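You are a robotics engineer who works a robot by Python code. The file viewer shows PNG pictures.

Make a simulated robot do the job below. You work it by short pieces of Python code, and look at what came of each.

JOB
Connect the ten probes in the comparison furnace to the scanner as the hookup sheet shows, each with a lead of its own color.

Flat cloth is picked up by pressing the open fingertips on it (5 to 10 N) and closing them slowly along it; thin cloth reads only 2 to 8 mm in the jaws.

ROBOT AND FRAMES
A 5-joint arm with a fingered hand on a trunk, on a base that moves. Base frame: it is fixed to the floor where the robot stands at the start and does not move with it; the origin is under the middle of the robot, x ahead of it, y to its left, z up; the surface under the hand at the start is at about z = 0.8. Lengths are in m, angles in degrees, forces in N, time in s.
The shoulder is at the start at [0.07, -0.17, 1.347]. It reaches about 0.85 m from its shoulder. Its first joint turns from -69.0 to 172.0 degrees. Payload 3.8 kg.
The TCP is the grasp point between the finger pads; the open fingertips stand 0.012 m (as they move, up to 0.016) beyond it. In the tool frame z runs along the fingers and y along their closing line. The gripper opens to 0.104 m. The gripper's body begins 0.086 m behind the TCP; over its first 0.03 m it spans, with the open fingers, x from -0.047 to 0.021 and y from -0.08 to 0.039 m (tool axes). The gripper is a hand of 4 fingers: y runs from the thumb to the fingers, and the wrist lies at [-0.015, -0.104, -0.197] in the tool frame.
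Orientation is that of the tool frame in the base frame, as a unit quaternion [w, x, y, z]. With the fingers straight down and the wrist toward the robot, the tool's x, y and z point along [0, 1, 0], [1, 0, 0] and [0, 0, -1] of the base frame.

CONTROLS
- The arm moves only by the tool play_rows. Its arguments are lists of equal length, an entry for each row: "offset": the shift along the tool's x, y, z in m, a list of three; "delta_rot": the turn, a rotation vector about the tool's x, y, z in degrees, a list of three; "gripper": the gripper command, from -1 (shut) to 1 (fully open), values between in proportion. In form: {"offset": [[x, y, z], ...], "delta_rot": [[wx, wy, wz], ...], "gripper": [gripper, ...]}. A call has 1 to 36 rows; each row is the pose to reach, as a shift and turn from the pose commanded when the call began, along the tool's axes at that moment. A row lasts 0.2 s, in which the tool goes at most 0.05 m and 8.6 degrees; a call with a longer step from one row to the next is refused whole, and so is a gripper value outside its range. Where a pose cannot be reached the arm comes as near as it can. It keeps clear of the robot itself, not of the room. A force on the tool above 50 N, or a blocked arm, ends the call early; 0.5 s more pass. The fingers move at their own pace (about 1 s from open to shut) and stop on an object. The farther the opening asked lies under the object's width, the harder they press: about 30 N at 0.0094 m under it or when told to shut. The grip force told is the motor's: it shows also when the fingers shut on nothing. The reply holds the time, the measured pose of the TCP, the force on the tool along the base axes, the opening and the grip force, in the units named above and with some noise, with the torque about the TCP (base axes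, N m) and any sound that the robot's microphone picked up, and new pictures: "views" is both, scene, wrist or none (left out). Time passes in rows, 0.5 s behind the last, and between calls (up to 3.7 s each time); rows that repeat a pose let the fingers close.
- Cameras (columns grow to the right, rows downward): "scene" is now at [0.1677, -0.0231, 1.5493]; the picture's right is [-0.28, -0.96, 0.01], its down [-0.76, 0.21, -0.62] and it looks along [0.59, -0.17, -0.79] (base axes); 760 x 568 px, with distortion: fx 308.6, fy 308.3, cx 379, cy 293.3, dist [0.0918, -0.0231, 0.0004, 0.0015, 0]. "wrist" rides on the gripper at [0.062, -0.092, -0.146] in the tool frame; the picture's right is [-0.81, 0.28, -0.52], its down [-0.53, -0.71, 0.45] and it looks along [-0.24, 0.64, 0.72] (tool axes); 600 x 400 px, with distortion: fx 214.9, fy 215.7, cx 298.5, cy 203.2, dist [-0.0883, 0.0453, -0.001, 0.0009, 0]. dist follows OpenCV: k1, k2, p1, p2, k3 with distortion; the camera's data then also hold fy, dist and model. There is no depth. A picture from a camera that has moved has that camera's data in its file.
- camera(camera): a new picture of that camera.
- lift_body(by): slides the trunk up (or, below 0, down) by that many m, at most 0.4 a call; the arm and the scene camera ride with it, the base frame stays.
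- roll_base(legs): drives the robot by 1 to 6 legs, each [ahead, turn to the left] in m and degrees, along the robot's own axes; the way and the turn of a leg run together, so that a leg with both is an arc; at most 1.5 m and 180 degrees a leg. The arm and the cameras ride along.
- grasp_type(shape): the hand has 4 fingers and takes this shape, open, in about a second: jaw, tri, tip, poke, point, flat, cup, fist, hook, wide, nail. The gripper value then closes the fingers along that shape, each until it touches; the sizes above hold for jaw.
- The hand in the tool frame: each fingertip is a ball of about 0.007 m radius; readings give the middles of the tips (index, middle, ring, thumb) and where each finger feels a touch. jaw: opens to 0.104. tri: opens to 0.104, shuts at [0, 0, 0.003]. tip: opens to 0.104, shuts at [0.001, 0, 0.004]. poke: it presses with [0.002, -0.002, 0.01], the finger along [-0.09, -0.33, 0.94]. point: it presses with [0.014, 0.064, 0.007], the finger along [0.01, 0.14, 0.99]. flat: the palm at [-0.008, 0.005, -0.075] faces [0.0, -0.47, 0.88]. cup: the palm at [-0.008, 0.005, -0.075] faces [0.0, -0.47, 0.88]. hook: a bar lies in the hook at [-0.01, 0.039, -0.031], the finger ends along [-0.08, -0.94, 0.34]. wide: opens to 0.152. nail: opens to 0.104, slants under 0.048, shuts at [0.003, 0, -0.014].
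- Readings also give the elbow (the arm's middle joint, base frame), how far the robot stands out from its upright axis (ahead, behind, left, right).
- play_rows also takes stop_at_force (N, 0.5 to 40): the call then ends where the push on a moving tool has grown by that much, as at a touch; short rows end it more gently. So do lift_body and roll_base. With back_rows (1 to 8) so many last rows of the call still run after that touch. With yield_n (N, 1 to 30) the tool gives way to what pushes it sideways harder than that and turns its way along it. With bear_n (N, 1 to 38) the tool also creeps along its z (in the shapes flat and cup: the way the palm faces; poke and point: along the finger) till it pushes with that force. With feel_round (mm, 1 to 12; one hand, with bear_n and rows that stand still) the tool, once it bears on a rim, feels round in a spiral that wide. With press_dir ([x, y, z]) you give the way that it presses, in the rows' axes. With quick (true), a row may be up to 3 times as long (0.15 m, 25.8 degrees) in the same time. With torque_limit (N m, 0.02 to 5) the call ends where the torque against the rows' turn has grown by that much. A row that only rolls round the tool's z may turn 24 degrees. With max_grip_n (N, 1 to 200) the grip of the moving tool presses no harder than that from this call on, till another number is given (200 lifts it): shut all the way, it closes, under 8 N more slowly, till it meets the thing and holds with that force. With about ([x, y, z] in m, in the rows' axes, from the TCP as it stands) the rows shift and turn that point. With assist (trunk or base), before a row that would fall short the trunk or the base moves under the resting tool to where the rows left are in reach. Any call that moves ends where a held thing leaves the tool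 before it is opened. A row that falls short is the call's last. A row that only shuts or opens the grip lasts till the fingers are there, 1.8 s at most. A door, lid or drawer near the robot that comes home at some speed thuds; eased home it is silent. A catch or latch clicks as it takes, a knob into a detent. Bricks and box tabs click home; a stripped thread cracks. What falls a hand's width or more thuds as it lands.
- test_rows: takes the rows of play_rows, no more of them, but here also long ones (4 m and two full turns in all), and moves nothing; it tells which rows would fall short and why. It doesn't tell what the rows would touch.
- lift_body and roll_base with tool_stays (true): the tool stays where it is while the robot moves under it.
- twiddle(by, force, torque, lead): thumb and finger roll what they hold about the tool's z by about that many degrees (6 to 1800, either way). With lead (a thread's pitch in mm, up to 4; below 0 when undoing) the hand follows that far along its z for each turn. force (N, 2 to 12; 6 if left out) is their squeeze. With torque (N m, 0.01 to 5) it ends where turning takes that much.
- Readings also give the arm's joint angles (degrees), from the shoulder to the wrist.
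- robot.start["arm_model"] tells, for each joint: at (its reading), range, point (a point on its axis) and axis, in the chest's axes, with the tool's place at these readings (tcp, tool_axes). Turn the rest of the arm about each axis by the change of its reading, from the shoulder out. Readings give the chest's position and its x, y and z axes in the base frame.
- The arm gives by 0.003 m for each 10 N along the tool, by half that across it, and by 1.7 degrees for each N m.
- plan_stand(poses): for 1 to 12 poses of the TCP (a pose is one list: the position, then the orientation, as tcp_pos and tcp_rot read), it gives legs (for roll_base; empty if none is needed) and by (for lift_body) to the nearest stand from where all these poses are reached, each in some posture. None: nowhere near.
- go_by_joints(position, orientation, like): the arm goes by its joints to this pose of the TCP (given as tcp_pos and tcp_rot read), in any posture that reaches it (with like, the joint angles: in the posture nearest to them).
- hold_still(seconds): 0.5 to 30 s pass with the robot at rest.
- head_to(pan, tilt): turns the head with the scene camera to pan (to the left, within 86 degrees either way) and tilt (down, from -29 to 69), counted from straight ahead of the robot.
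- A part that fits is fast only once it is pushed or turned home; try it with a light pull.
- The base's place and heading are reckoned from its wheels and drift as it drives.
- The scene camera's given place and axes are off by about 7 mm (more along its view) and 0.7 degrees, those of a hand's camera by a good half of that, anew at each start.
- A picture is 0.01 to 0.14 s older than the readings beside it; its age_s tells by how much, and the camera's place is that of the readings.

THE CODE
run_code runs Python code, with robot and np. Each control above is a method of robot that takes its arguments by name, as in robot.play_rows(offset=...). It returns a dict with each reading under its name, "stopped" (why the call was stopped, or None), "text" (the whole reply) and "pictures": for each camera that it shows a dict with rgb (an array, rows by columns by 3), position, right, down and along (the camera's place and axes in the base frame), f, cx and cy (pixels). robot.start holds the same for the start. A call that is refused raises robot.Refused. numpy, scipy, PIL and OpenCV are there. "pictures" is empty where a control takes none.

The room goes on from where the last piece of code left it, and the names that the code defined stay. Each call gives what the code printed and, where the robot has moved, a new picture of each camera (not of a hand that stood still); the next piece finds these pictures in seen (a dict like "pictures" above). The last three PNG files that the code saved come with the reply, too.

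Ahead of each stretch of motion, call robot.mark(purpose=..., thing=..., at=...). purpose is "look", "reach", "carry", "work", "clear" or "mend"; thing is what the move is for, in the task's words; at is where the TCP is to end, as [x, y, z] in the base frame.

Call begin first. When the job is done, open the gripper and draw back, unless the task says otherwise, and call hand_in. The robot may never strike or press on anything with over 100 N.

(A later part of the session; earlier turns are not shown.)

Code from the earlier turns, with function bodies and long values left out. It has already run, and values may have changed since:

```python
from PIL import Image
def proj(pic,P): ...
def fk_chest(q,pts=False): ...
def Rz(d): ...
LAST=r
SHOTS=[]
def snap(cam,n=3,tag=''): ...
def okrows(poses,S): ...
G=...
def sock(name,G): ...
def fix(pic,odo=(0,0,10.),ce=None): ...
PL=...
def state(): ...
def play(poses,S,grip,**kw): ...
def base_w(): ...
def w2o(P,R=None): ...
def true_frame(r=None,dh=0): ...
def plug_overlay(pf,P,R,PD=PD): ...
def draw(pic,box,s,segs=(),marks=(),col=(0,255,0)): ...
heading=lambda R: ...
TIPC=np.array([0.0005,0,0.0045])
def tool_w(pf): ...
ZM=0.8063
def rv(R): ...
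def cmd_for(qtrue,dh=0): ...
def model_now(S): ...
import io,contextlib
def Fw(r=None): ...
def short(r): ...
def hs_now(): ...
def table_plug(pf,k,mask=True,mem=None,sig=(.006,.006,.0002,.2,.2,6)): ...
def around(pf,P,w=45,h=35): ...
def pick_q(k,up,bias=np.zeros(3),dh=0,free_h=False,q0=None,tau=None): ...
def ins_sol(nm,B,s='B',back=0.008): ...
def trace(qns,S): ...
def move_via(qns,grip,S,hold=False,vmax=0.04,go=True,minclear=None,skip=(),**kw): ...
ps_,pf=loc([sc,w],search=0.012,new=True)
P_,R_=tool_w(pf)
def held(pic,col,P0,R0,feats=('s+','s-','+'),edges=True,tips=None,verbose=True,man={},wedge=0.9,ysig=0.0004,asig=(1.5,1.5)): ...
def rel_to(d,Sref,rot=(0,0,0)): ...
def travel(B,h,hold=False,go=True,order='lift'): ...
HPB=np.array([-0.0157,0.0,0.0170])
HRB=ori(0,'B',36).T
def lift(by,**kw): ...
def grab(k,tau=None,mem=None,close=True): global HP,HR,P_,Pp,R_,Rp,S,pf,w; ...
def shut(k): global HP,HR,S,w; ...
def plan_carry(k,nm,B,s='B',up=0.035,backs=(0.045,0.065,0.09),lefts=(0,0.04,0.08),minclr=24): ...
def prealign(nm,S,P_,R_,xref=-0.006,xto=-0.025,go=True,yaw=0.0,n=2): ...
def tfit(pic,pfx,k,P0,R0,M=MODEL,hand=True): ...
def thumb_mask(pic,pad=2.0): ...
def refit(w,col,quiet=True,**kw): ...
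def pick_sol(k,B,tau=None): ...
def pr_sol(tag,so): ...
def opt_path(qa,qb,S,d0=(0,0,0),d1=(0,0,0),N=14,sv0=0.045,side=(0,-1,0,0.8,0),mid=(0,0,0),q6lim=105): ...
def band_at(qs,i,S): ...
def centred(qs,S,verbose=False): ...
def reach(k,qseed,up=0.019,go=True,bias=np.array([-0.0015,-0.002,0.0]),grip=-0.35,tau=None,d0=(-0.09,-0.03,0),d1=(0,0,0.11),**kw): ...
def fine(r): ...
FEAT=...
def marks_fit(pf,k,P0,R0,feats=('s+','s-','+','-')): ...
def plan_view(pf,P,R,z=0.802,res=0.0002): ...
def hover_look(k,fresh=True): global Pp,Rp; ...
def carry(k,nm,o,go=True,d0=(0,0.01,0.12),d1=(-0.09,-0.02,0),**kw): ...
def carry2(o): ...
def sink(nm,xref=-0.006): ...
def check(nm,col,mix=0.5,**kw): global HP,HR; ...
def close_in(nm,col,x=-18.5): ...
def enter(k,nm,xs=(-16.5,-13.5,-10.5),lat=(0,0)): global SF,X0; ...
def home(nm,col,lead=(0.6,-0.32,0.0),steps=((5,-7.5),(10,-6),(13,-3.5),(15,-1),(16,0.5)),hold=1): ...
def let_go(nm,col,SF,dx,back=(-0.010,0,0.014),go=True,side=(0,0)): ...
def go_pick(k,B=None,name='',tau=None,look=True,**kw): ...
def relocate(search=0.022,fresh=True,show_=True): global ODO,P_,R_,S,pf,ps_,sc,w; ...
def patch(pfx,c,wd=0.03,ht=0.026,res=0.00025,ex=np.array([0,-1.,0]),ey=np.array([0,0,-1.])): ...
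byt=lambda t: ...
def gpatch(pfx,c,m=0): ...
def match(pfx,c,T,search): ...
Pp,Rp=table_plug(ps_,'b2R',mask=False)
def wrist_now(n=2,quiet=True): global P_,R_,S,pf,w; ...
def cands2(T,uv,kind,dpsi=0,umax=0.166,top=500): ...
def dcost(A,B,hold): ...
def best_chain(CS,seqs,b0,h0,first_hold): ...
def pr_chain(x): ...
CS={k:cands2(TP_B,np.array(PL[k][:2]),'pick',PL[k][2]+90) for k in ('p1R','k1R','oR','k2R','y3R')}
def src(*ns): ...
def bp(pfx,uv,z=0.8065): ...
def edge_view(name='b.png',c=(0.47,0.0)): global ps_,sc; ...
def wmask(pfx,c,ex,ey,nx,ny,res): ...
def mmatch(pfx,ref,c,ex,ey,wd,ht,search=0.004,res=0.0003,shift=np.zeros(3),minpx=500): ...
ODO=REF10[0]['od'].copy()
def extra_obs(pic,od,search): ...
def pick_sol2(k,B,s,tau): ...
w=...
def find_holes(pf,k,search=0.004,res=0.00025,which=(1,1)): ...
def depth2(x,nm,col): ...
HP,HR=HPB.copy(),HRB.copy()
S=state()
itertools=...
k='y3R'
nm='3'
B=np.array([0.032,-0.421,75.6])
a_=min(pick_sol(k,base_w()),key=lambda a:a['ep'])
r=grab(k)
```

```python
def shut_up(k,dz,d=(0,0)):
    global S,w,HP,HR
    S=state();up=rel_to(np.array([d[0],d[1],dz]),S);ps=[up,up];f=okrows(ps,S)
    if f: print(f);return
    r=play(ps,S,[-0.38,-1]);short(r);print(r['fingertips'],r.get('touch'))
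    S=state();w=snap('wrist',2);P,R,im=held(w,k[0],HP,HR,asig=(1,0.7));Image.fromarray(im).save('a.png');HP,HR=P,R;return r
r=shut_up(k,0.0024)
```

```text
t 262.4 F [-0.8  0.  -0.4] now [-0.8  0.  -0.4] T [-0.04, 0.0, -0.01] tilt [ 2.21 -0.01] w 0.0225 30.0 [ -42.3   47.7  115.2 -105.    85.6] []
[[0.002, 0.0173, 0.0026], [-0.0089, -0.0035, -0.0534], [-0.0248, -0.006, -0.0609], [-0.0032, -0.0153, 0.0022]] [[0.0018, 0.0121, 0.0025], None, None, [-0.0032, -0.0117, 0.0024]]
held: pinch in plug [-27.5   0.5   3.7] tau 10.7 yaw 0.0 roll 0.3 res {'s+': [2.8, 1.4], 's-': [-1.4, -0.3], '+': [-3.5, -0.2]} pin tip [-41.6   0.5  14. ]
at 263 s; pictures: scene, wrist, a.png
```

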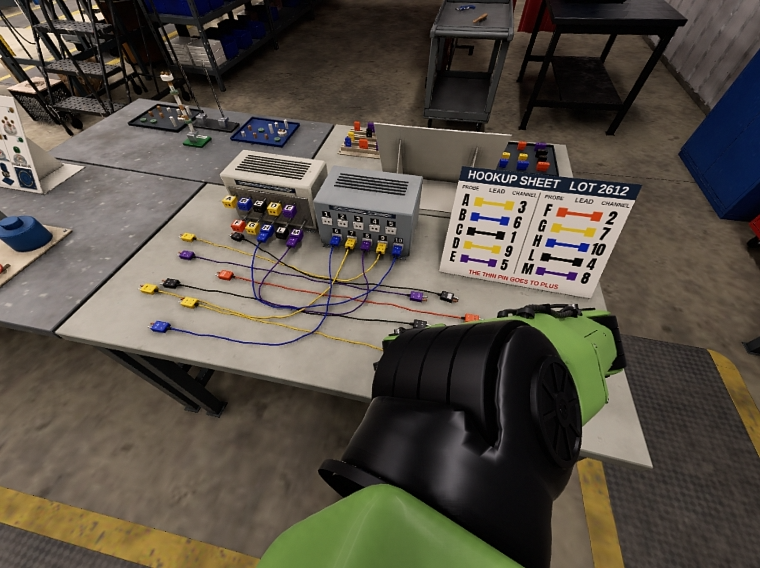

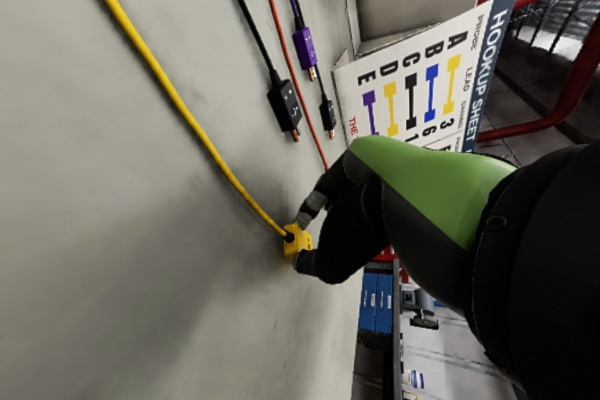

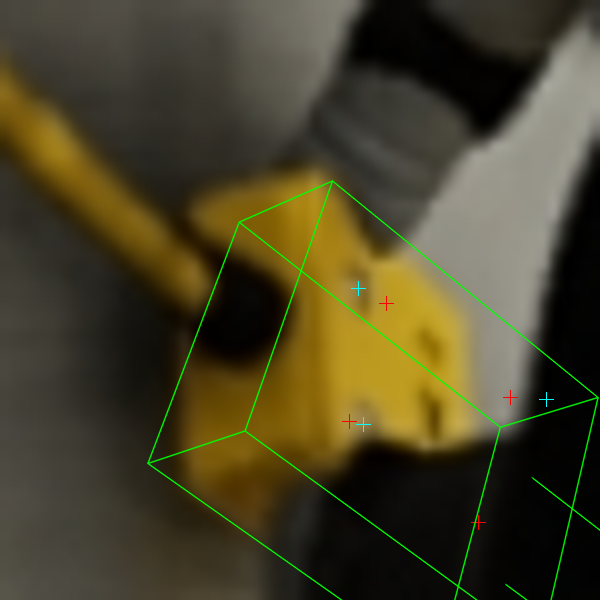

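```python
w=snap('wrist',3);prevy=[x for x in SHOTS if x['cam']=='wrist' and x['read']['clock']==261.2][-1]
box=(265,195,335,290)
Image.fromarray(np.hstack([draw(prevy,box,8),draw(w,box,8),draw(SHOTS[46],box,8)])).save('a.png');print(LAST['text'][:900])
```

```text
clock: 262.4
tcp_pos: [0.4434, -0.5946, 0.8151]
tcp_rot: [0.196, 0.746, 0.584, -0.254]
wrist_force: [-0.8, 0.2, -0.4]
ft_torque: [-0.04, 0.0, -0.01]
grip_width: 0.0225
finger_force: 30.0
shape: tip
fingertips: [[0.002, 0.0173, 0.0026], [-0.0089, -0.0035, -0.0534], [-0.0248, -0.006, -0.0609], [-0.0032, -0.0153, 0.0022]]
touch: [[0.0018, 0.0121, 0.0025], -, -, [-0.0032, -0.0117, 0.0024]]
joint angles: [-42.3, 47.7, 0.0, 115.2, 0.0, -105.0, 85.6]
elbow: [0.2821, -0.6909, 1.1261]
joints allow a turn about the tool's z of: [0.0, 0.0]
trunk travel left (down, up): [-0.767, 0.173]
robot x, y, heading: [-0.0586, -0.4362, 61.2]
stands out: [0.272, 0.272, 0.31, 0.556]
chest position: [-0.0129, -0.4581, 1.3175]
chest axes: [[0.4831, 0.8756, 0.0001], [-0.8749, 0.4827, 0.0386], [0.0337, -0.0187, 0.9993]]
head pan, tilt: [-62.1, 50.1]
stops so far: 7
at 263 s; pictures: a.png
```

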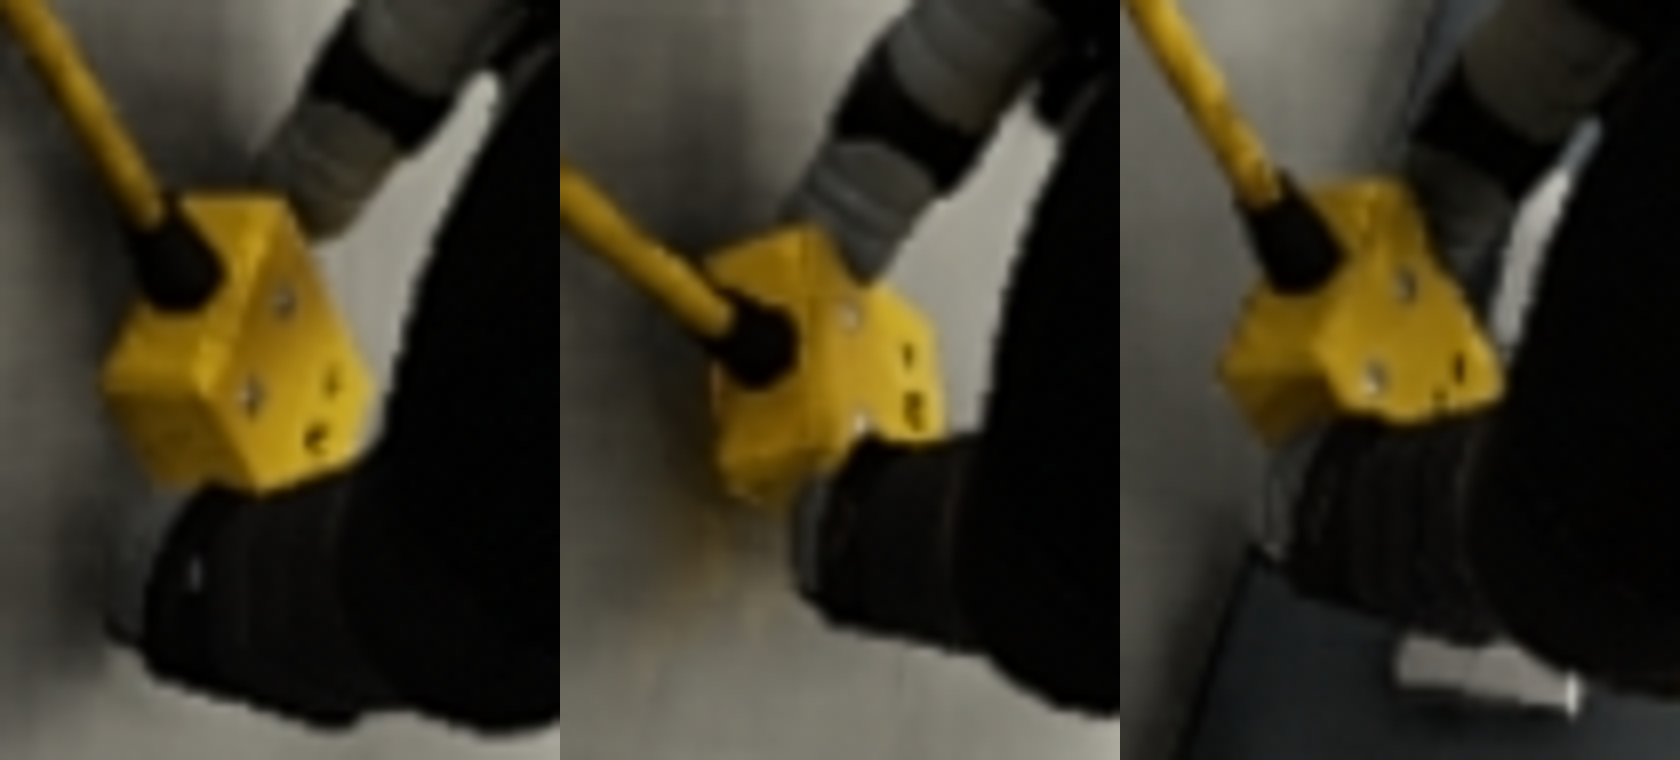

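```python
S=state();robot.mark(purpose='mend',thing='pinch on the yellow plug for channel 3',at=S['P'].tolist())
r=play([(S['P'],S['R'])],S,-0.35);short(r)
HP,HR=HPB.copy(),HRB.copy()
def low_look(k):
    global Pp,Rp
    wrist_now(3);old_=PL[k]
    if k[0]!='k':
        Pa,Ra=table_plug(pf,k,mask=thumb_mask(w,1));Pa[2]=ZM;Ra=Rz(heading(Ra));Pa,Ra=tfit(w,pf,k[0],Pa,Ra)[:2];print('render fit',(Pa-Ra[:,0]*0.0175)[:2],'%.1f'%heading(Ra))
    else: Pa,Ra=dark_fit(pf,k)
    Pb,Rb_=marks_fit(pf,k,Pa,Ra);Pp=(Pa+Pb)/2;Rp=Rz((heading(Ra)+heading(Rb_))/2);c=Pp-Rp[:,0]*0.0175;PL[k]=(c[0],c[1],heading(Rp))
    t=np.array(LAST['fingertips']);print('tips in plug frame',((P_+t[[0,3]]@R_.T-Pp)@Rp*1e3).round(1).tolist(),'hand turn',np.degrees(rv(Rp.T@R_@HR)).round(1))
    box=around(pf,c,28,28);Image.fromarray(np.hstack([draw(w,box,9,plug_overlay(pf,Pp,Rp),[(proj(pf,Pp+np.array(list(FEAT.values()))@Rp.T),(255,0,0))])[:500],plan_view(pf,Pp,Rp)])).save('a.png')
low_look(k)
```

```text
t 264.3 F [ 0.1  0.1 -0. ] now [-0.6  0.  -0.4] T [0.0, -0.01, 0.0] tilt [2.24 0.01] w 0.0323 0.0 [ -42.3   47.7  115.3 -105.    85.6] []
y3R centre [ 0.5588 -0.4687] psi -77.7 moved [ 1.7 -4.8] sd [0.4 0.4] 0.8 rms 0.29
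render fit [ 0.5578 -0.4687] -77.9
marks ['s+', 's-', '+'] moved [-0.1 -0.1  1.1] rms 0.32 centre [ 0.5574 -0.4689] psi -76.8
tips in plug frame [[-19.8, 24.2, 5.4], [-30.9, -22.6, 6.4]] hand turn [ -0.5  -1.3 -12.7]
at 264 s; pictures: scene, wrist, a.png
```

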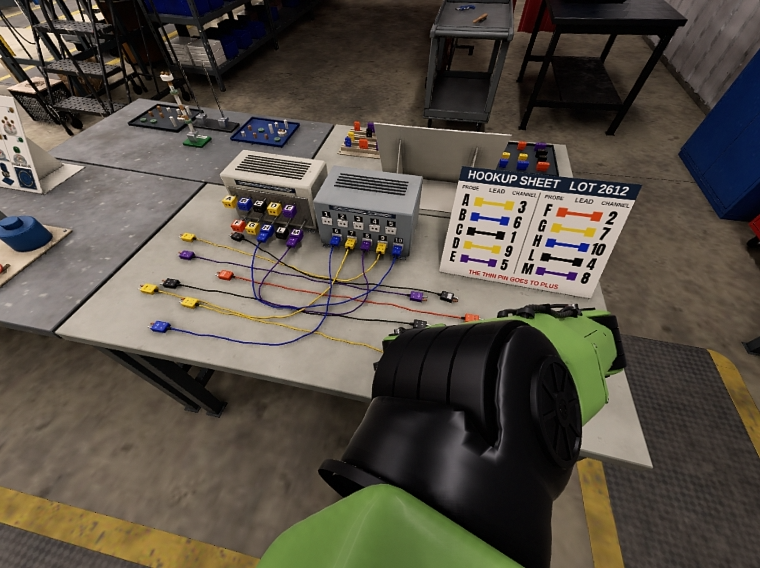

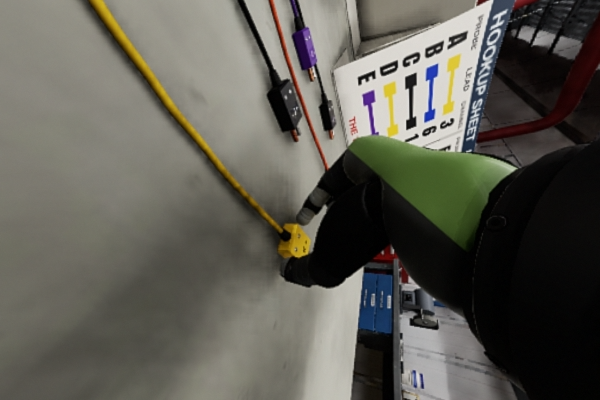

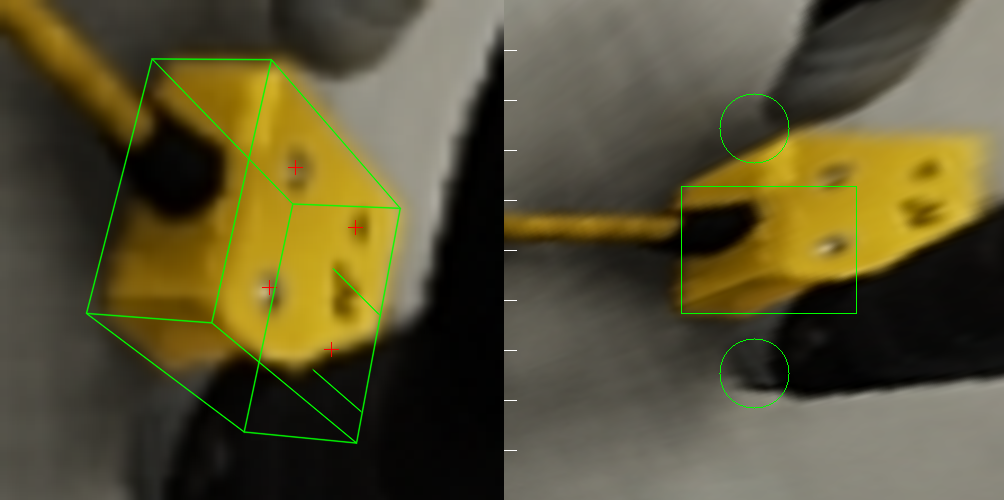

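```python
def zsrc(x):
    L=x['read'];q=np.array(L['joint angles'])[[0,1,3,5,6]];c,Rch=true_frame(L);pf_=fix(x,ODO)
    return np.round([tool_w(pf_)[0][2]+0.0011,L['tcp_pos'][2],(c+Rch@fk_chest(q)[0])[2]+0.0004,L['chest position'][2]],4)
for x in SHOTS[-8:]:
    if x['cam']=='wrist': print(x['id'],x['read']['clock'],zsrc(x))
bias=model_now(S)[0]-P_;print(bias,model_now(S)[0])
for fh in (False,True):
    q,dh,e,res=pick_q(k,0,bias,free_h=fh);print(fh,q.round(1),round(dh,4),e.round(1),'e %.0f'%(cmd_for(q,dh)[1]*1e3))
```

```text
141 251.2 [0.8498 0.8502 0.8493 1.1625]
142 256.7 [1.0045 1.0041 1.0026 1.3167]
144 260.4 [0.8356 0.8344 0.8345 1.3171]
145 261.2 [0.8105 0.8117 0.811  1.3171]
146 262.4 [0.814  0.8151 0.8143 1.3175]
147 262.4 [0.8142 0.8151 0.8143 1.3175]
148 264.3 [0.8142 0.8149 0.8152 1.3185]
[ 0.0024 -0.002  -0.0017] [ 0.5593 -0.461   0.8129]
False [-54.4  55.6 119.3 -90.   90.6] 0 [-3.4  6.1 -0.3] e 19
True [ -54.6   58.8  125.7 -102.3   90. ] -0.0435 [-0.  0.  0.] e 18
at 264 s; pictures: none, as the robot has not moved
```

```python
q,dh,e,res=pick_q(k,0,bias,free_h=True);qn=cmd_for(q,dh)[0]
V=opt_path(S['q'],qn,S,d0=(0,0,0.05),d1=(0,0,0),N=6);trace(V,S)
r=move_via(V,-0.35,S,minclear=0)
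if fine(r):
    hover_look(k);d=Rz(ODO[2])@(true_frame(dh=dh)[0]-true_frame()[0]);print('after the trunk',(Rp.T@(P_+d+R_@TIPC-Pp)*1e3).round(1),zsrc(w),'turn',np.degrees(rv(Rp.T@R_@HR)).round(1))
```

```text
[-41.  48. 110. -98.  83.] [ 0.562 -0.484  0.82 ] psi -88 pitch 2 roll 0 e 19 ratio 0.41
[-47.  52. 115. -98.  85.] [ 0.565 -0.486  0.84 ] psi -83 pitch 2 roll 1 e 19 ratio 0.39
[-51.  55. 118. -96.  87.] [ 0.564 -0.488  0.848] psi -79 pitch 2 roll 0 e 19 ratio 0.38
[-53.  57. 119. -95.  87.] [ 0.564 -0.488  0.851] psi -77 pitch 2 roll -0 e 19 ratio 0.38
path rows 4 offset [19, 19, 19, 19] min ratio 0.38  clear [('table', 12, 0, 0), ('sheet', 225, 2, 0), ('plug10', 268, 2, 0)] 
t 265.4 F [ 0.5 -0.2 -0.2] now [ 0.5 -0.2 -0.2] T [-0.01, 0.0, 0.01] tilt [2.24 0.01] w 0.0327 0.0 [ -54.5   58.8  126.6 -103.2   89.8] []
loc [''] rms 0.07 pe  base [ 0.031 -0.429 75.121]
model-seen [ 1.4 -4.4 -3.1]
y3R centre [ 0.5596 -0.4695] psi -77.7 moved [ 2.  -0.7] sd [0.4 0.3] 0.6 rms 0.22
render fit [ 0.5587 -0.4683] -78.0
marks ['s+', 's-', '+', '-'] moved [ 0.1 -0.1  0.6] rms 0.18 centre [ 0.5586 -0.4684] psi -77.4
tip centre in plug frame [-22.4   1.3  48.1]
after the trunk [-23.2  -0.2   4.6] [0.8586 0.8576 0.8583 1.3185] turn [-0.  -2.   0.5]
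at 265 s; pictures: scene, wrist, a.png
```

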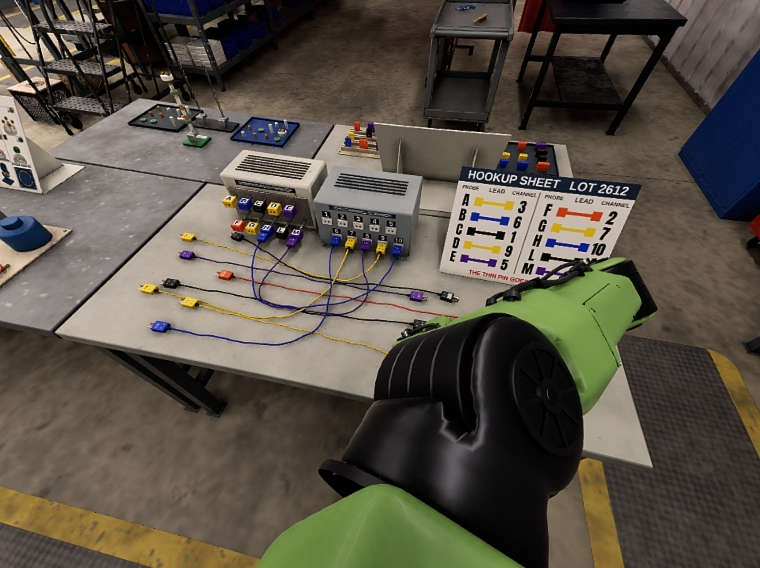

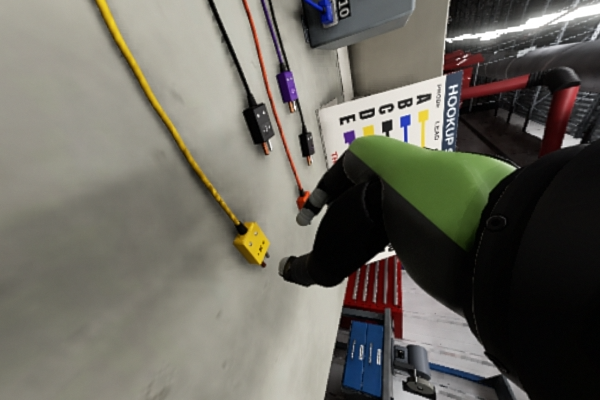

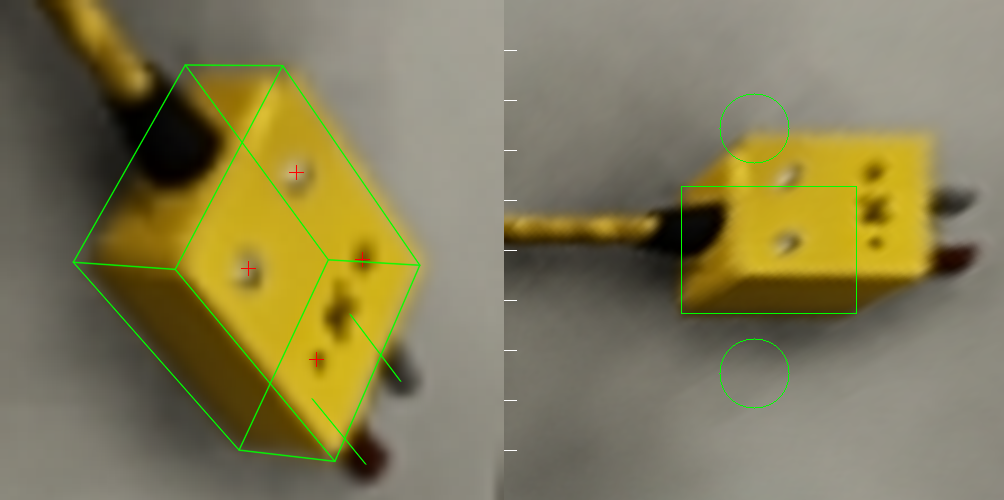

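```python
r=lift(-0.0458);short(r);wrist_now(2);print(zsrc(w),r.get('touch'),'tip centre',(Rp.T@(P_+R_@TIPC-Pp)*1e3).round(1))
if not r.get('touch') and P_[2]<0.8135: r=shut(k)
```

```text
t 266.5 F [-0.5  0.1  2.9] now [-0.5  0.1  2.9] T [0.01, -0.05, 0.01] tilt [2.21 0.  ] w 0.0327 0.1 [ -54.4   58.7  126.2 -102.9   89.7] []
[0.812  0.8102 0.8125 1.2739] [[0.0028, 0.0262, 0.0123], None, None, None] tip centre [-20.6  -0.8   1.4]
at 267 s; pictures: scene, wrist
```

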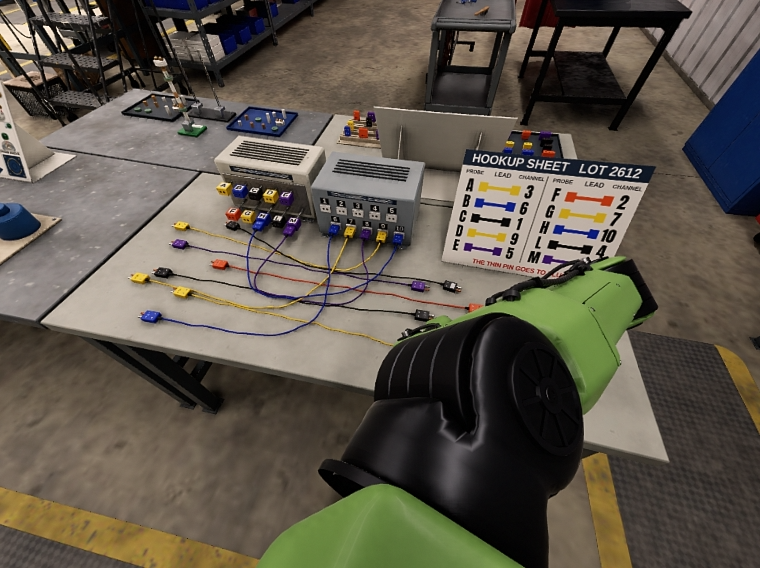

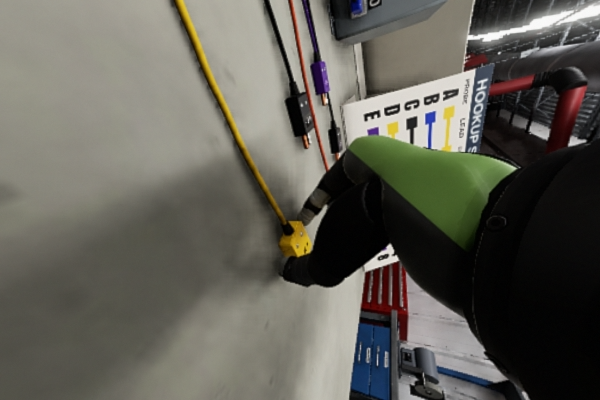

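```python
r=shut(k)
```

```text
t 267.2 F [0.4 0.1 3. ] now [ 0.5 -0.4  4.4] T [-0.04, -0.06, -0.01] tilt [2.21 0.01] w 0.0217 10.3 [ -54.3   58.6  126.1 -102.9   89.7] []
[[-0.0003, 0.0182, 0.0044], [-0.0089, -0.0048, -0.0468], [-0.025, -0.007, -0.0556], [-0.0003, -0.0195, 0.0028]] [[0.0018, 0.0193, 0.0112], None, None, [-0.0002, -0.0155, 0.0052]]
held: pinch in plug [-20.9   0.1   2. ] tau 38.2 yaw -0.8 roll -0.8 res {'s+': [0.2, -0.3], 's-': [0.1, 0.0], '+': [0.0, -0.1]} pin tip [-27.3  -1.2  27.4]
at 267 s; pictures: scene, wrist, a.png
```

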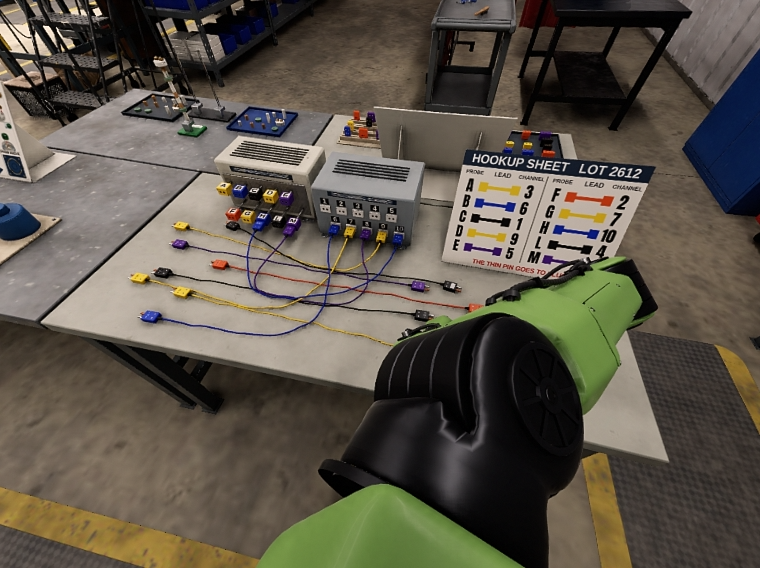

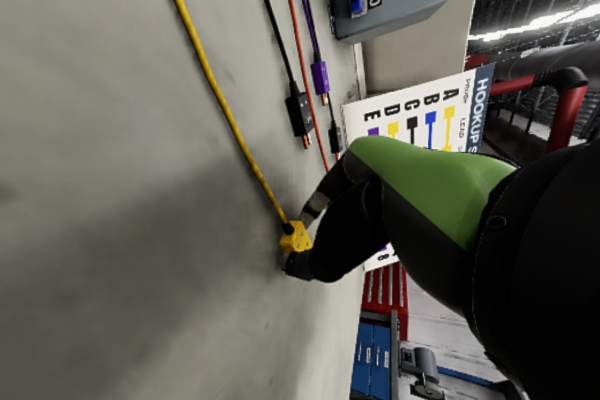

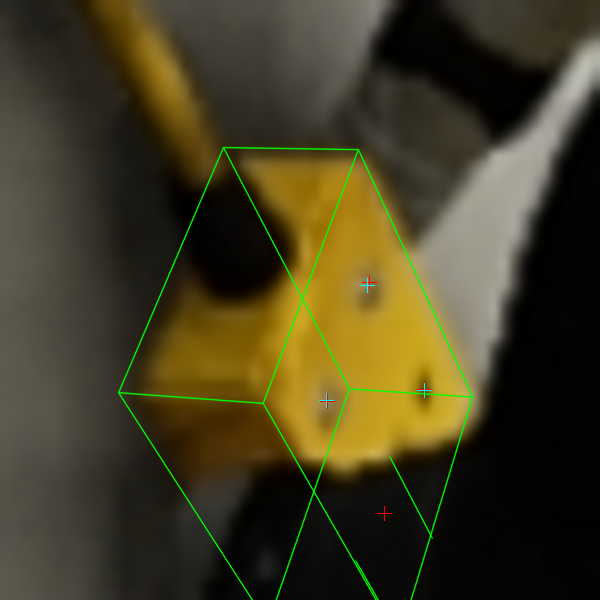

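```python
seqs=[]
for perm in itertools.permutations(['k1R','k2R','p1R','oR']):
    if perm.index('k1R')>perm.index('p1R'): continue
    for sw in (0,1):
        m={'p1R':'5','oR':'2','k1R':'4' if sw==0 else '1','k2R':'1' if sw==0 else '4'}
        seqs.append(['3']+[x for k_ in perm for x in (k_,m[k_])]+['endR'])
CS['endR']=[(np.array([0.16,0.10,85.]),0,dict(h=1.3,ep=0,ru=0,n=np.ones(6),m=0))]
res=best_chain(CS,seqs,base_w(),hs_now(),True)
for x in res[:3]: pr_chain(x)
B=res[0][1][0][1];pr_sol('3',ins_sol(nm,B))
o=plan_carry(k,nm,B,high=True);o2=plan_carry(k,nm,B,high=False)
```

```text
total 22.4
  3    [ 0.13  -0.297 50.   ] c 0.0 e 9 h 1.082 ru 1.7 ratio 0.25 m 18
  k1R  [ 0.131 -0.291 48.   ] c 0.2 e 18 h 1.205 ru 0.3 ratio 0.36 m 10
  4    [ 0.13  -0.297 50.   ] c 1.6 e 7 h 1.128 ru 2.9 ratio 0.14 m 27
  k2R  [ 0.134 -0.284 71.   ] c 0.5 e 20 h 1.281 ru 2.1 ratio 0.36 m 9
  1    [ 0.13  -0.297 70.   ] c 1.7 e 14 h 1.197 ru 1.9 ratio 0.13 m 22
  p1R  [ 0.135 -0.305 69.864] c 0.0 e 19 h 1.328 ru 1.0 ratio 0.41 m 20
  5    [ 0.13  -0.322 45.   ] c 1.3 e 6 h 1.090 ru 3.0 ratio 0.16 m 24
  oR   [ 0.13 -0.33 47.  ] c 0.0 e 19 h 1.220 ru 0.8 ratio 0.34 m 12
  2    [ 0.13  -0.322 65.   ] c 0.0 e 12 h 1.173 ru 1.6 ratio 0.17 m 22
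  endR [ 0.16  0.1  85.  ] c 0.0 e 0 h 1.300 ru 0.0 ratio 1.00 m 0
total 22.4
  3    [ 0.13  -0.297 50.   ] c 0.0 e 9 h 1.082 ru 1.7 ratio 0.25 m 18
  k1R  [ 0.131 -0.291 48.   ] c 0.2 e 18 h 1.205 ru 0.3 ratio 0.36 m 10
  4    [ 0.13  -0.297 50.   ] c 1.6 e 7 h 1.128 ru 2.9 ratio 0.14 m 27
  oR   [ 0.129 -0.28  52.   ] c 0.0 e 11 h 1.286 ru 1.1 ratio 0.37 m 15
  2    [ 0.13  -0.272 50.   ] c 0.0 e 10 h 1.061 ru 1.5 ratio 0.32 m 12
  k2R  [ 0.134 -0.259 66.   ] c 0.8 e 20 h 1.266 ru 2.0 ratio 0.34 m 8
  1    [ 0.13  -0.272 65.   ] c 0.0 e 12 h 1.173 ru 1.6 ratio 0.17 m 22
  p1R  [ 0.135 -0.28  64.864] c 0.0 e 17 h 1.303 ru 1.0 ratio 0.40 m 18
  5    [ 0.105 -0.347 45.   ] c 1.0 e 10 h 1.045 ru 2.7 ratio 0.22 m 16
  endR [ 0.16  0.1  85.  ] c 0.0 e 0 h 1.300 ru 0.0 ratio 1.00 m 0
total 22.5
  3    [ 0.13  -0.297 50.   ] c 0.0 e 9 h 1.082 ru 1.7 ratio 0.25 m 18
  k1R  [ 0.131 -0.291 48.   ] c 0.2 e 18 h 1.205 ru 0.3 ratio 0.36 m 10
  4    [ 0.13  -0.297 50.   ] c 1.6 e 7 h 1.128 ru 2.9 ratio 0.14 m 27
  oR   [ 0.129 -0.305 52.   ] c 0.0 e 13 h 1.274 ru 1.1 ratio 0.36 m 20
  2    [ 0.13  -0.297 60.   ] c 0.0 e 11 h 1.146 ru 1.5 ratio 0.20 m 23
  p1R  [ 0.135 -0.28  59.864] c 0.0 e 17 h 1.256 ru 0.9 ratio 0.37 m 10
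  5    [ 0.105 -0.322 45.   ] c 1.9 e 10 h 1.072 ru 3.3 ratio 0.17 m 22
  k2R  [ 0.134 -0.259 66.   ] c 0.8 e 20 h 1.266 ru 2.0 ratio 0.34 m 8
  1    [ 0.13  -0.272 65.   ] c 0.0 e 12 h 1.173 ru 1.6 ratio 0.17 m 22
  endR [ 0.16  0.1  85.  ] c 0.0 e 0 h 1.300 ru 0.0 ratio 1.00 m 0
3 e 9 h 1.144 ru 1.6 ratio 0.25 m 17 [-40. 130. 105. -15.  74.]
stand [ 0.13  -0.297 50.   ] h 1.144 q [-40. 130. 105. -15.  74.] | back 0.045 left 0.00 dh 0.000 strain -0.146 legs [[0.0, -22.025], [0.165, 0.0], [0.0, -3.094]] [('scanner', 55, 16, 11), ('sheet', 169, 4, 6)] plug [[0.6, -0.0], [0.65, -0.08], [0.69, -0.17], [0.73, -0.23], [0.78, -0.16], [0.82, -0.13]]
stand [ 0.13  -0.297 50.   ] h 1.144 q [-40. 130. 105. -15.  74.] | back 0.045 left 0.00 dh -0.088 strain -0.174 legs [[0.0, -22.025], [0.165, 0.0], [0.0, -3.094]] [('scanner', 28, 16, 11), ('plug8', 84, 18, 11)] plug [[0.6, -0.0], [0.65, -0.08], [0.69, -0.17], [0.73, -0.23], [0.78, -0.16], [0.82, -0.13]]
at 267 s; pictures: scene, wrist
```

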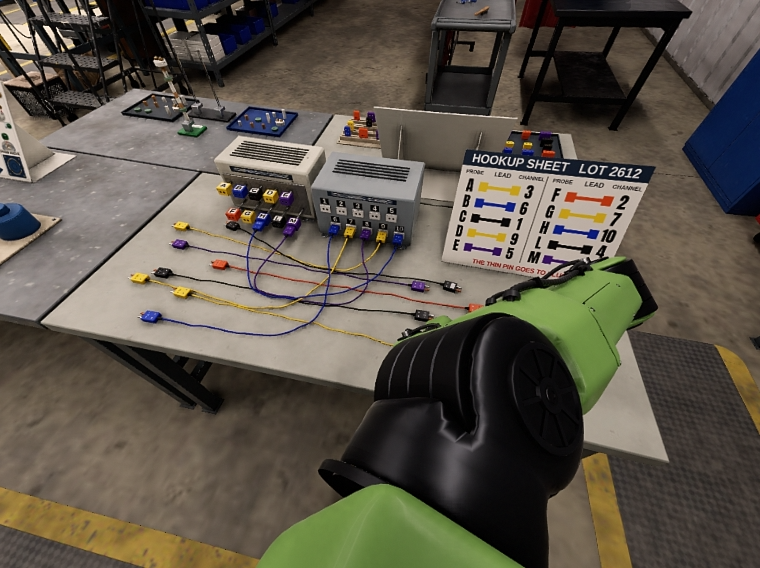

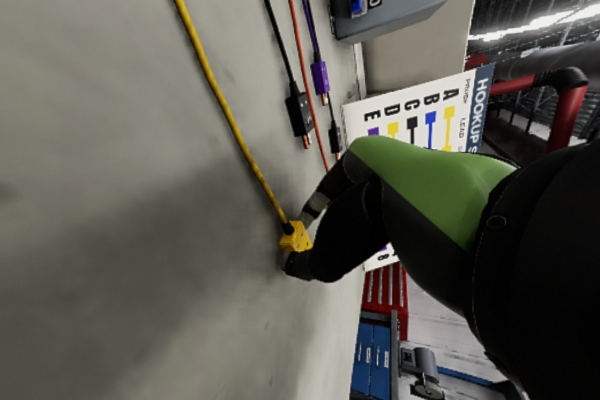

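```python
r=carry(k,nm,o,d1=(-0.03,-0.08,0))
if r is not None:
    HP,HR,im=refit(w,k[0]);Image.fromarray(im).save('a.png');print(LAST['fingertips'],LAST['finger_force'])
    prealign(nm,S,P_,R_,xto=-0.027,go=False)
```

```text
min sv 0.031
path rows 19 offset [19, 20, 21, 22, 22, 22, 22, 22, 21, 17, 23, 27, 18, 17, 14, 10, 5, 2, 1] min ratio 0.13 centres [-0.4, -0.4, -0.4, -0.0, 0.8, 0.4] clear [('table', 9, 0, 0), ('plug10', 220, 15, 6), ('plug9', 222, 15, 7)] 
t 271.5 F [-0.5 -0.4 -0.8] now [-0.5 -0.4 -0.8] T [-0.01, -0.02, -0.01] tilt [2.23 0.01] w 0.0203 13.5 [-36.7 125.4 114.7 -24.2  69.7] []
drove [[0.0, -22.025], [0.165, 0.0], [0.0, -3.094]] None tilt [2.3  0.03] F [ 0.3 -1.3 -0.5]
loc ['1,2,3,4,A,B,D,E,F,G,********', '1,2,3,4,5,D,********'] rms 0.07 pe [[-0.4, -0.1, 0.1, -0.0, 0.1, 0.0], [0.4, 0.1, 0.9, 0.1, -0.0, -0.0]] base [ 0.135 -0.299 50.239]
tool [ 0.8132 -0.1483  1.0301] model-seen [-0.7 -0.1  0.3] hs 1.268 base off wheels [ 0.002 -0.002 -0.574]
fits (pin tip in tool; tau): [([-28.6, 0.4, 25.6], 35.9), ([-29.1, 0.5, 24.8], 34.1), ([-27.7, 1.0, 28.0], 38.2)]
[[0.0004, 0.0154, 0.0036], [-0.0092, -0.0026, -0.0585], [-0.0263, -0.004, -0.0656], [-0.0018, -0.0178, 0.0026]] 13.3
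dh -113.1 q [-42. 130. 105. -17.  78.] turn at start [ 1.1 -0.7  0.3] at end [-0.8  0.3 -0.4] e 8..14
way down [('scanner', 12, 16, 3), ('plug8', 47, 3, 7), ('plug7', 47, 0, 7)]
path rows 1 offset [7] min ratio 0.18 centres [-2.8] clear [('scanner', 37, 16, 0), ('plug8', 160, 3, 0), ('plug7', 160, 0, 0)] 
NOT RUN
at 276 s; pictures: scene, wrist, b.png, a.png
```

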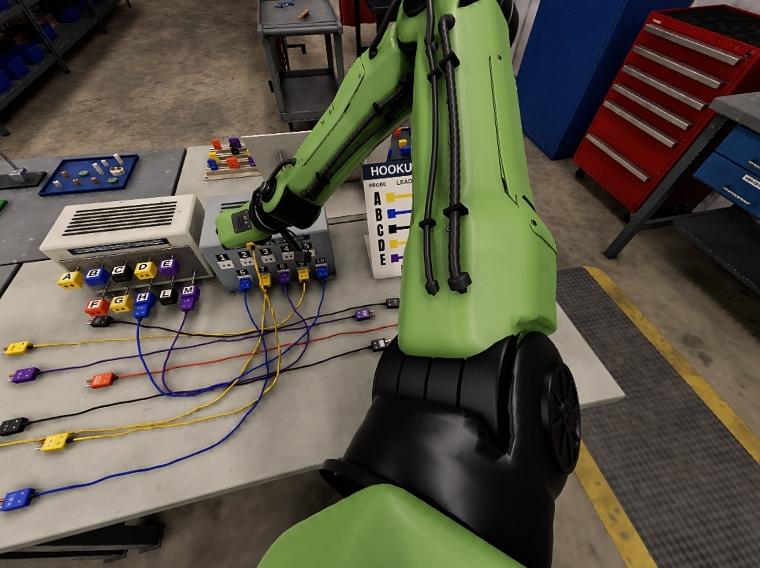

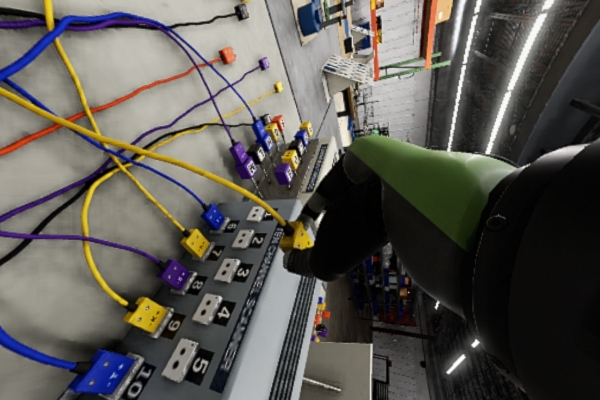

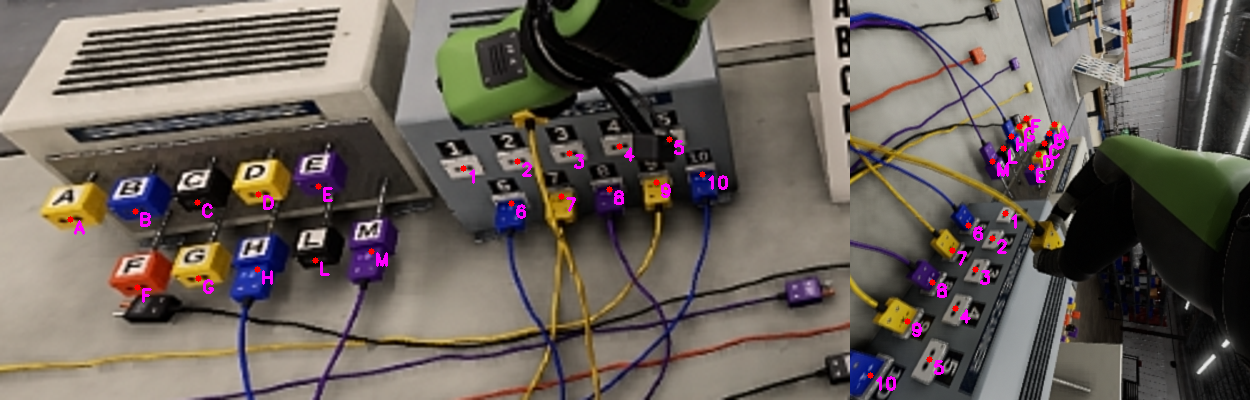

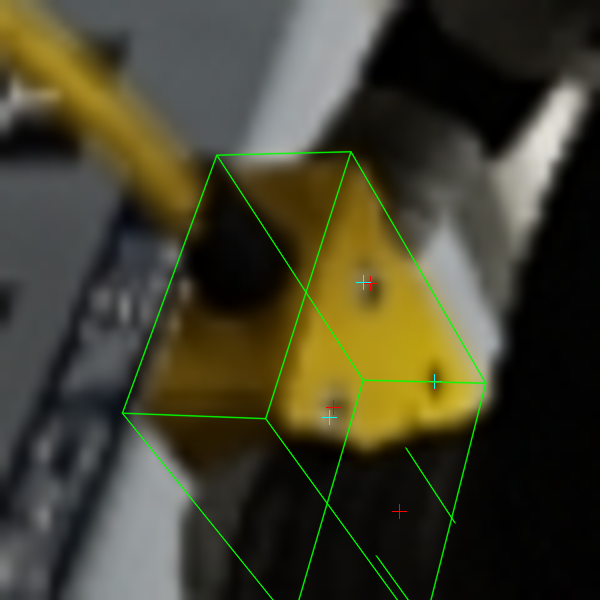

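```python
r=sink(nm);t=check(nm,k[0],0.6)
```

```text
dh -113.1 face then [-50.6   2.5   8.2] [('scanner', 33, 16, 3), ('plug8', 56, 18, 7), ('plug7', 56, 15, 7)]
t 277.6 F [-0.1  0.1 -0.8] now [-0.1  0.1 -0.8] T [0.0, 0.0, 0.0] tilt [2.22 0.01] w 0.02 13.7 [-36.3 123.3 114.8 -24.   67.6] []
loc ['4,D,****'] rms 0.07 pe [[-0.0, -0.2, 0.4, 0.1, -0.0, -0.0]] base [ 0.134 -0.299 50.206]
fits (pin tip in tool; tau): [([-27.6, -0.6, 26.6], 37.5), ([-28.0, -0.4, 26.4], 36.5), ([-27.2, 0.6, 28.2], 38.9)]
new estimate moves the pin tips by [-0.2 -0.7 -1.1]
pin tips [-32.2   1.9   9. ] deg [ 1.9 -2.2  3.5]
at 278 s; pictures: scene, wrist, a.png
```

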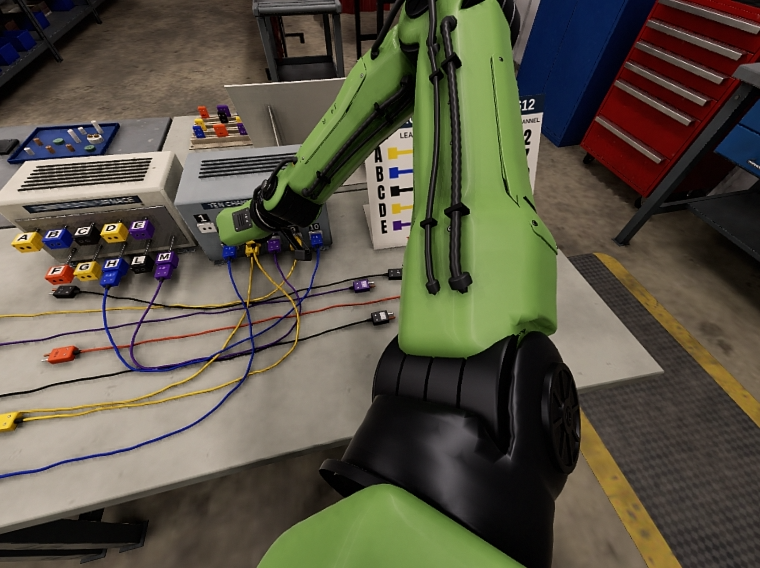

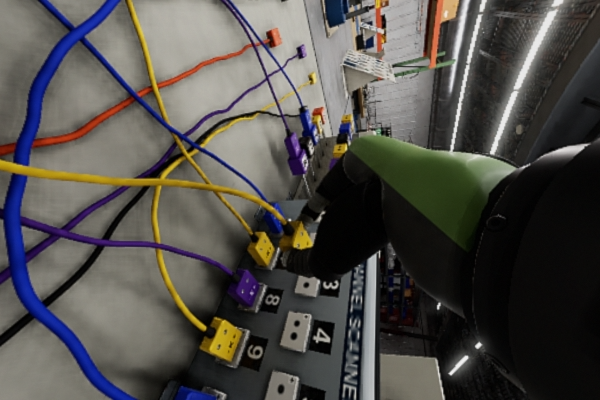

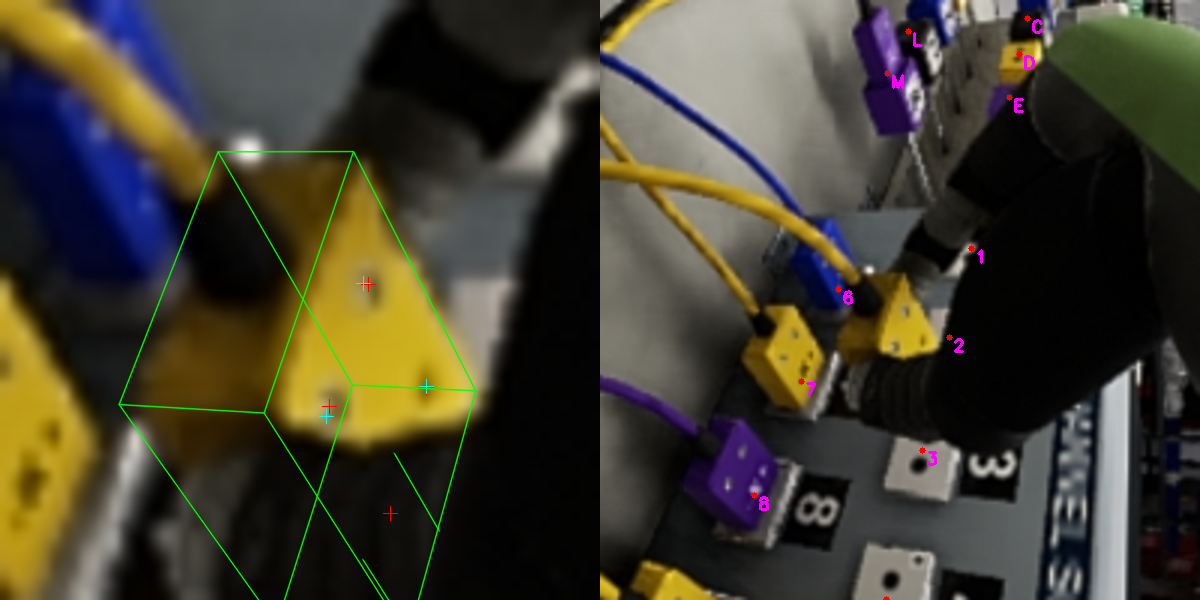

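```python
t=close_in(nm,k[0],x=-18.5)
```

```text
turn left [ 1.9 -1.4  0.4] [ 0.2 -0.1  0.1] e 9 
t 279.2 F [-0.1  0.7 -0.7] now [-0.1  0.7 -0.7] T [-0.02, 0.0, 0.02] tilt [2.23 0.02] w 0.02 13.1 [-40.9 129.2 107.3 -19.8  76.2] []
loc ['4,D,****'] rms 0.08 pe [[0.4, 0.2, 0.1, 0.1, -0.0, -0.0]] base [ 0.135 -0.298 50.185]
fits (pin tip in tool; tau): [([-27.6, -0.7, 26.1], 37.0), ([-28.0, -0.4, 26.2], 36.4), ([-27.8, -0.0, 27.6], 37.5)]
new estimate moves the pin tips by [-0.2 -0.6  0.1]
pin tips [-3.   1.2 -0.1] deg [ 0.2 -0.1 -0.3]
at 279 s; pictures: scene, wrist, a.png
```

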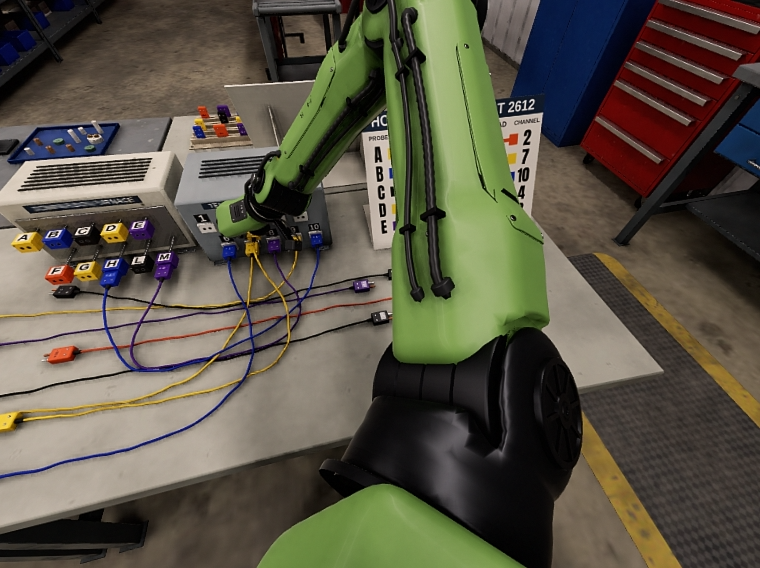

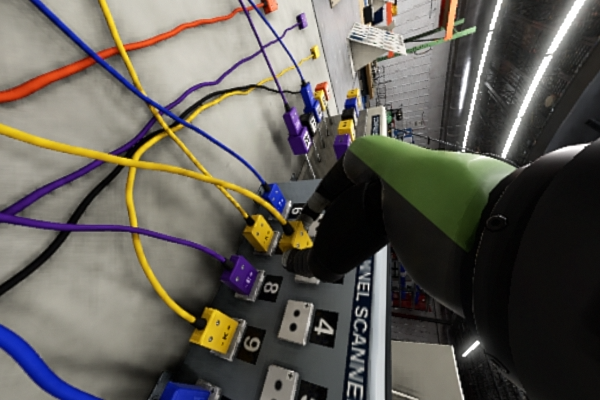

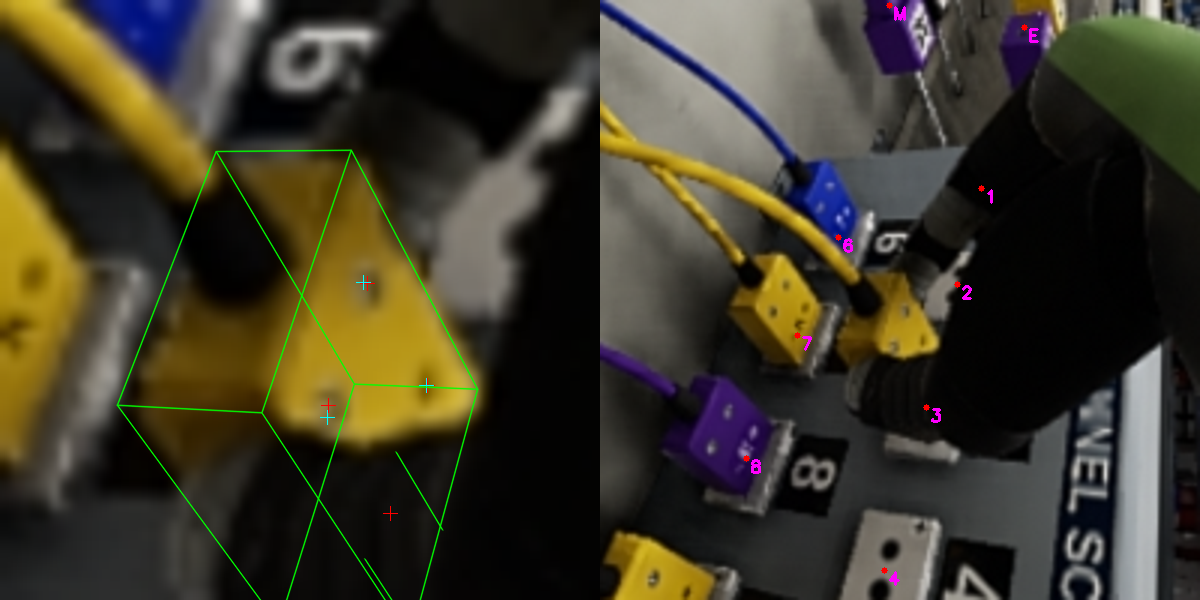

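```python
def entered(nm,col):
    # pins in by the picture of the plug itself
    O,Rs=sock(nm,G)
    with contextlib.redirect_stdout(io.StringIO()): Pn,Rn,im=refit(w,col)
    t=(P_+R_@(Pn+Rn[:,0]*0.015)-O)*1e3;F=Fw();print('pin tips now',t.round(1),'F',F);return t[0]>1.7 and F[0]>-4.6
ok=enter(k,nm,xs=(-17,-13.5,-10.3),lat=(0.3,0.2));ok2=entered(nm,k[0]);print(ok,ok2)
if ok2:
    snapd=home(nm,k[0],lead=(0.6,-0.33,-0.02));print('snap',snapd)
```

```text
turn left [ 0.2 -0.1  0.1] [-0.2  0.1 -0.1] e 10 
t 280.2 F [-2.1  2.  -0.5] now [-2.1  2.  -0.5] T [0.07, 0.03, 0.08] tilt [2.21 0.01] w 0.02 22.8 [-40.9 128.8 105.8 -18.   75.7] []
face [-11.1  -1.    0.6] F [-2.1  2.  -0.5]
pin tips now [ 0.9 -1.  11.7] F [-2.1  2.  -0.5]
True False
at 281 s; pictures: scene, wrist
```

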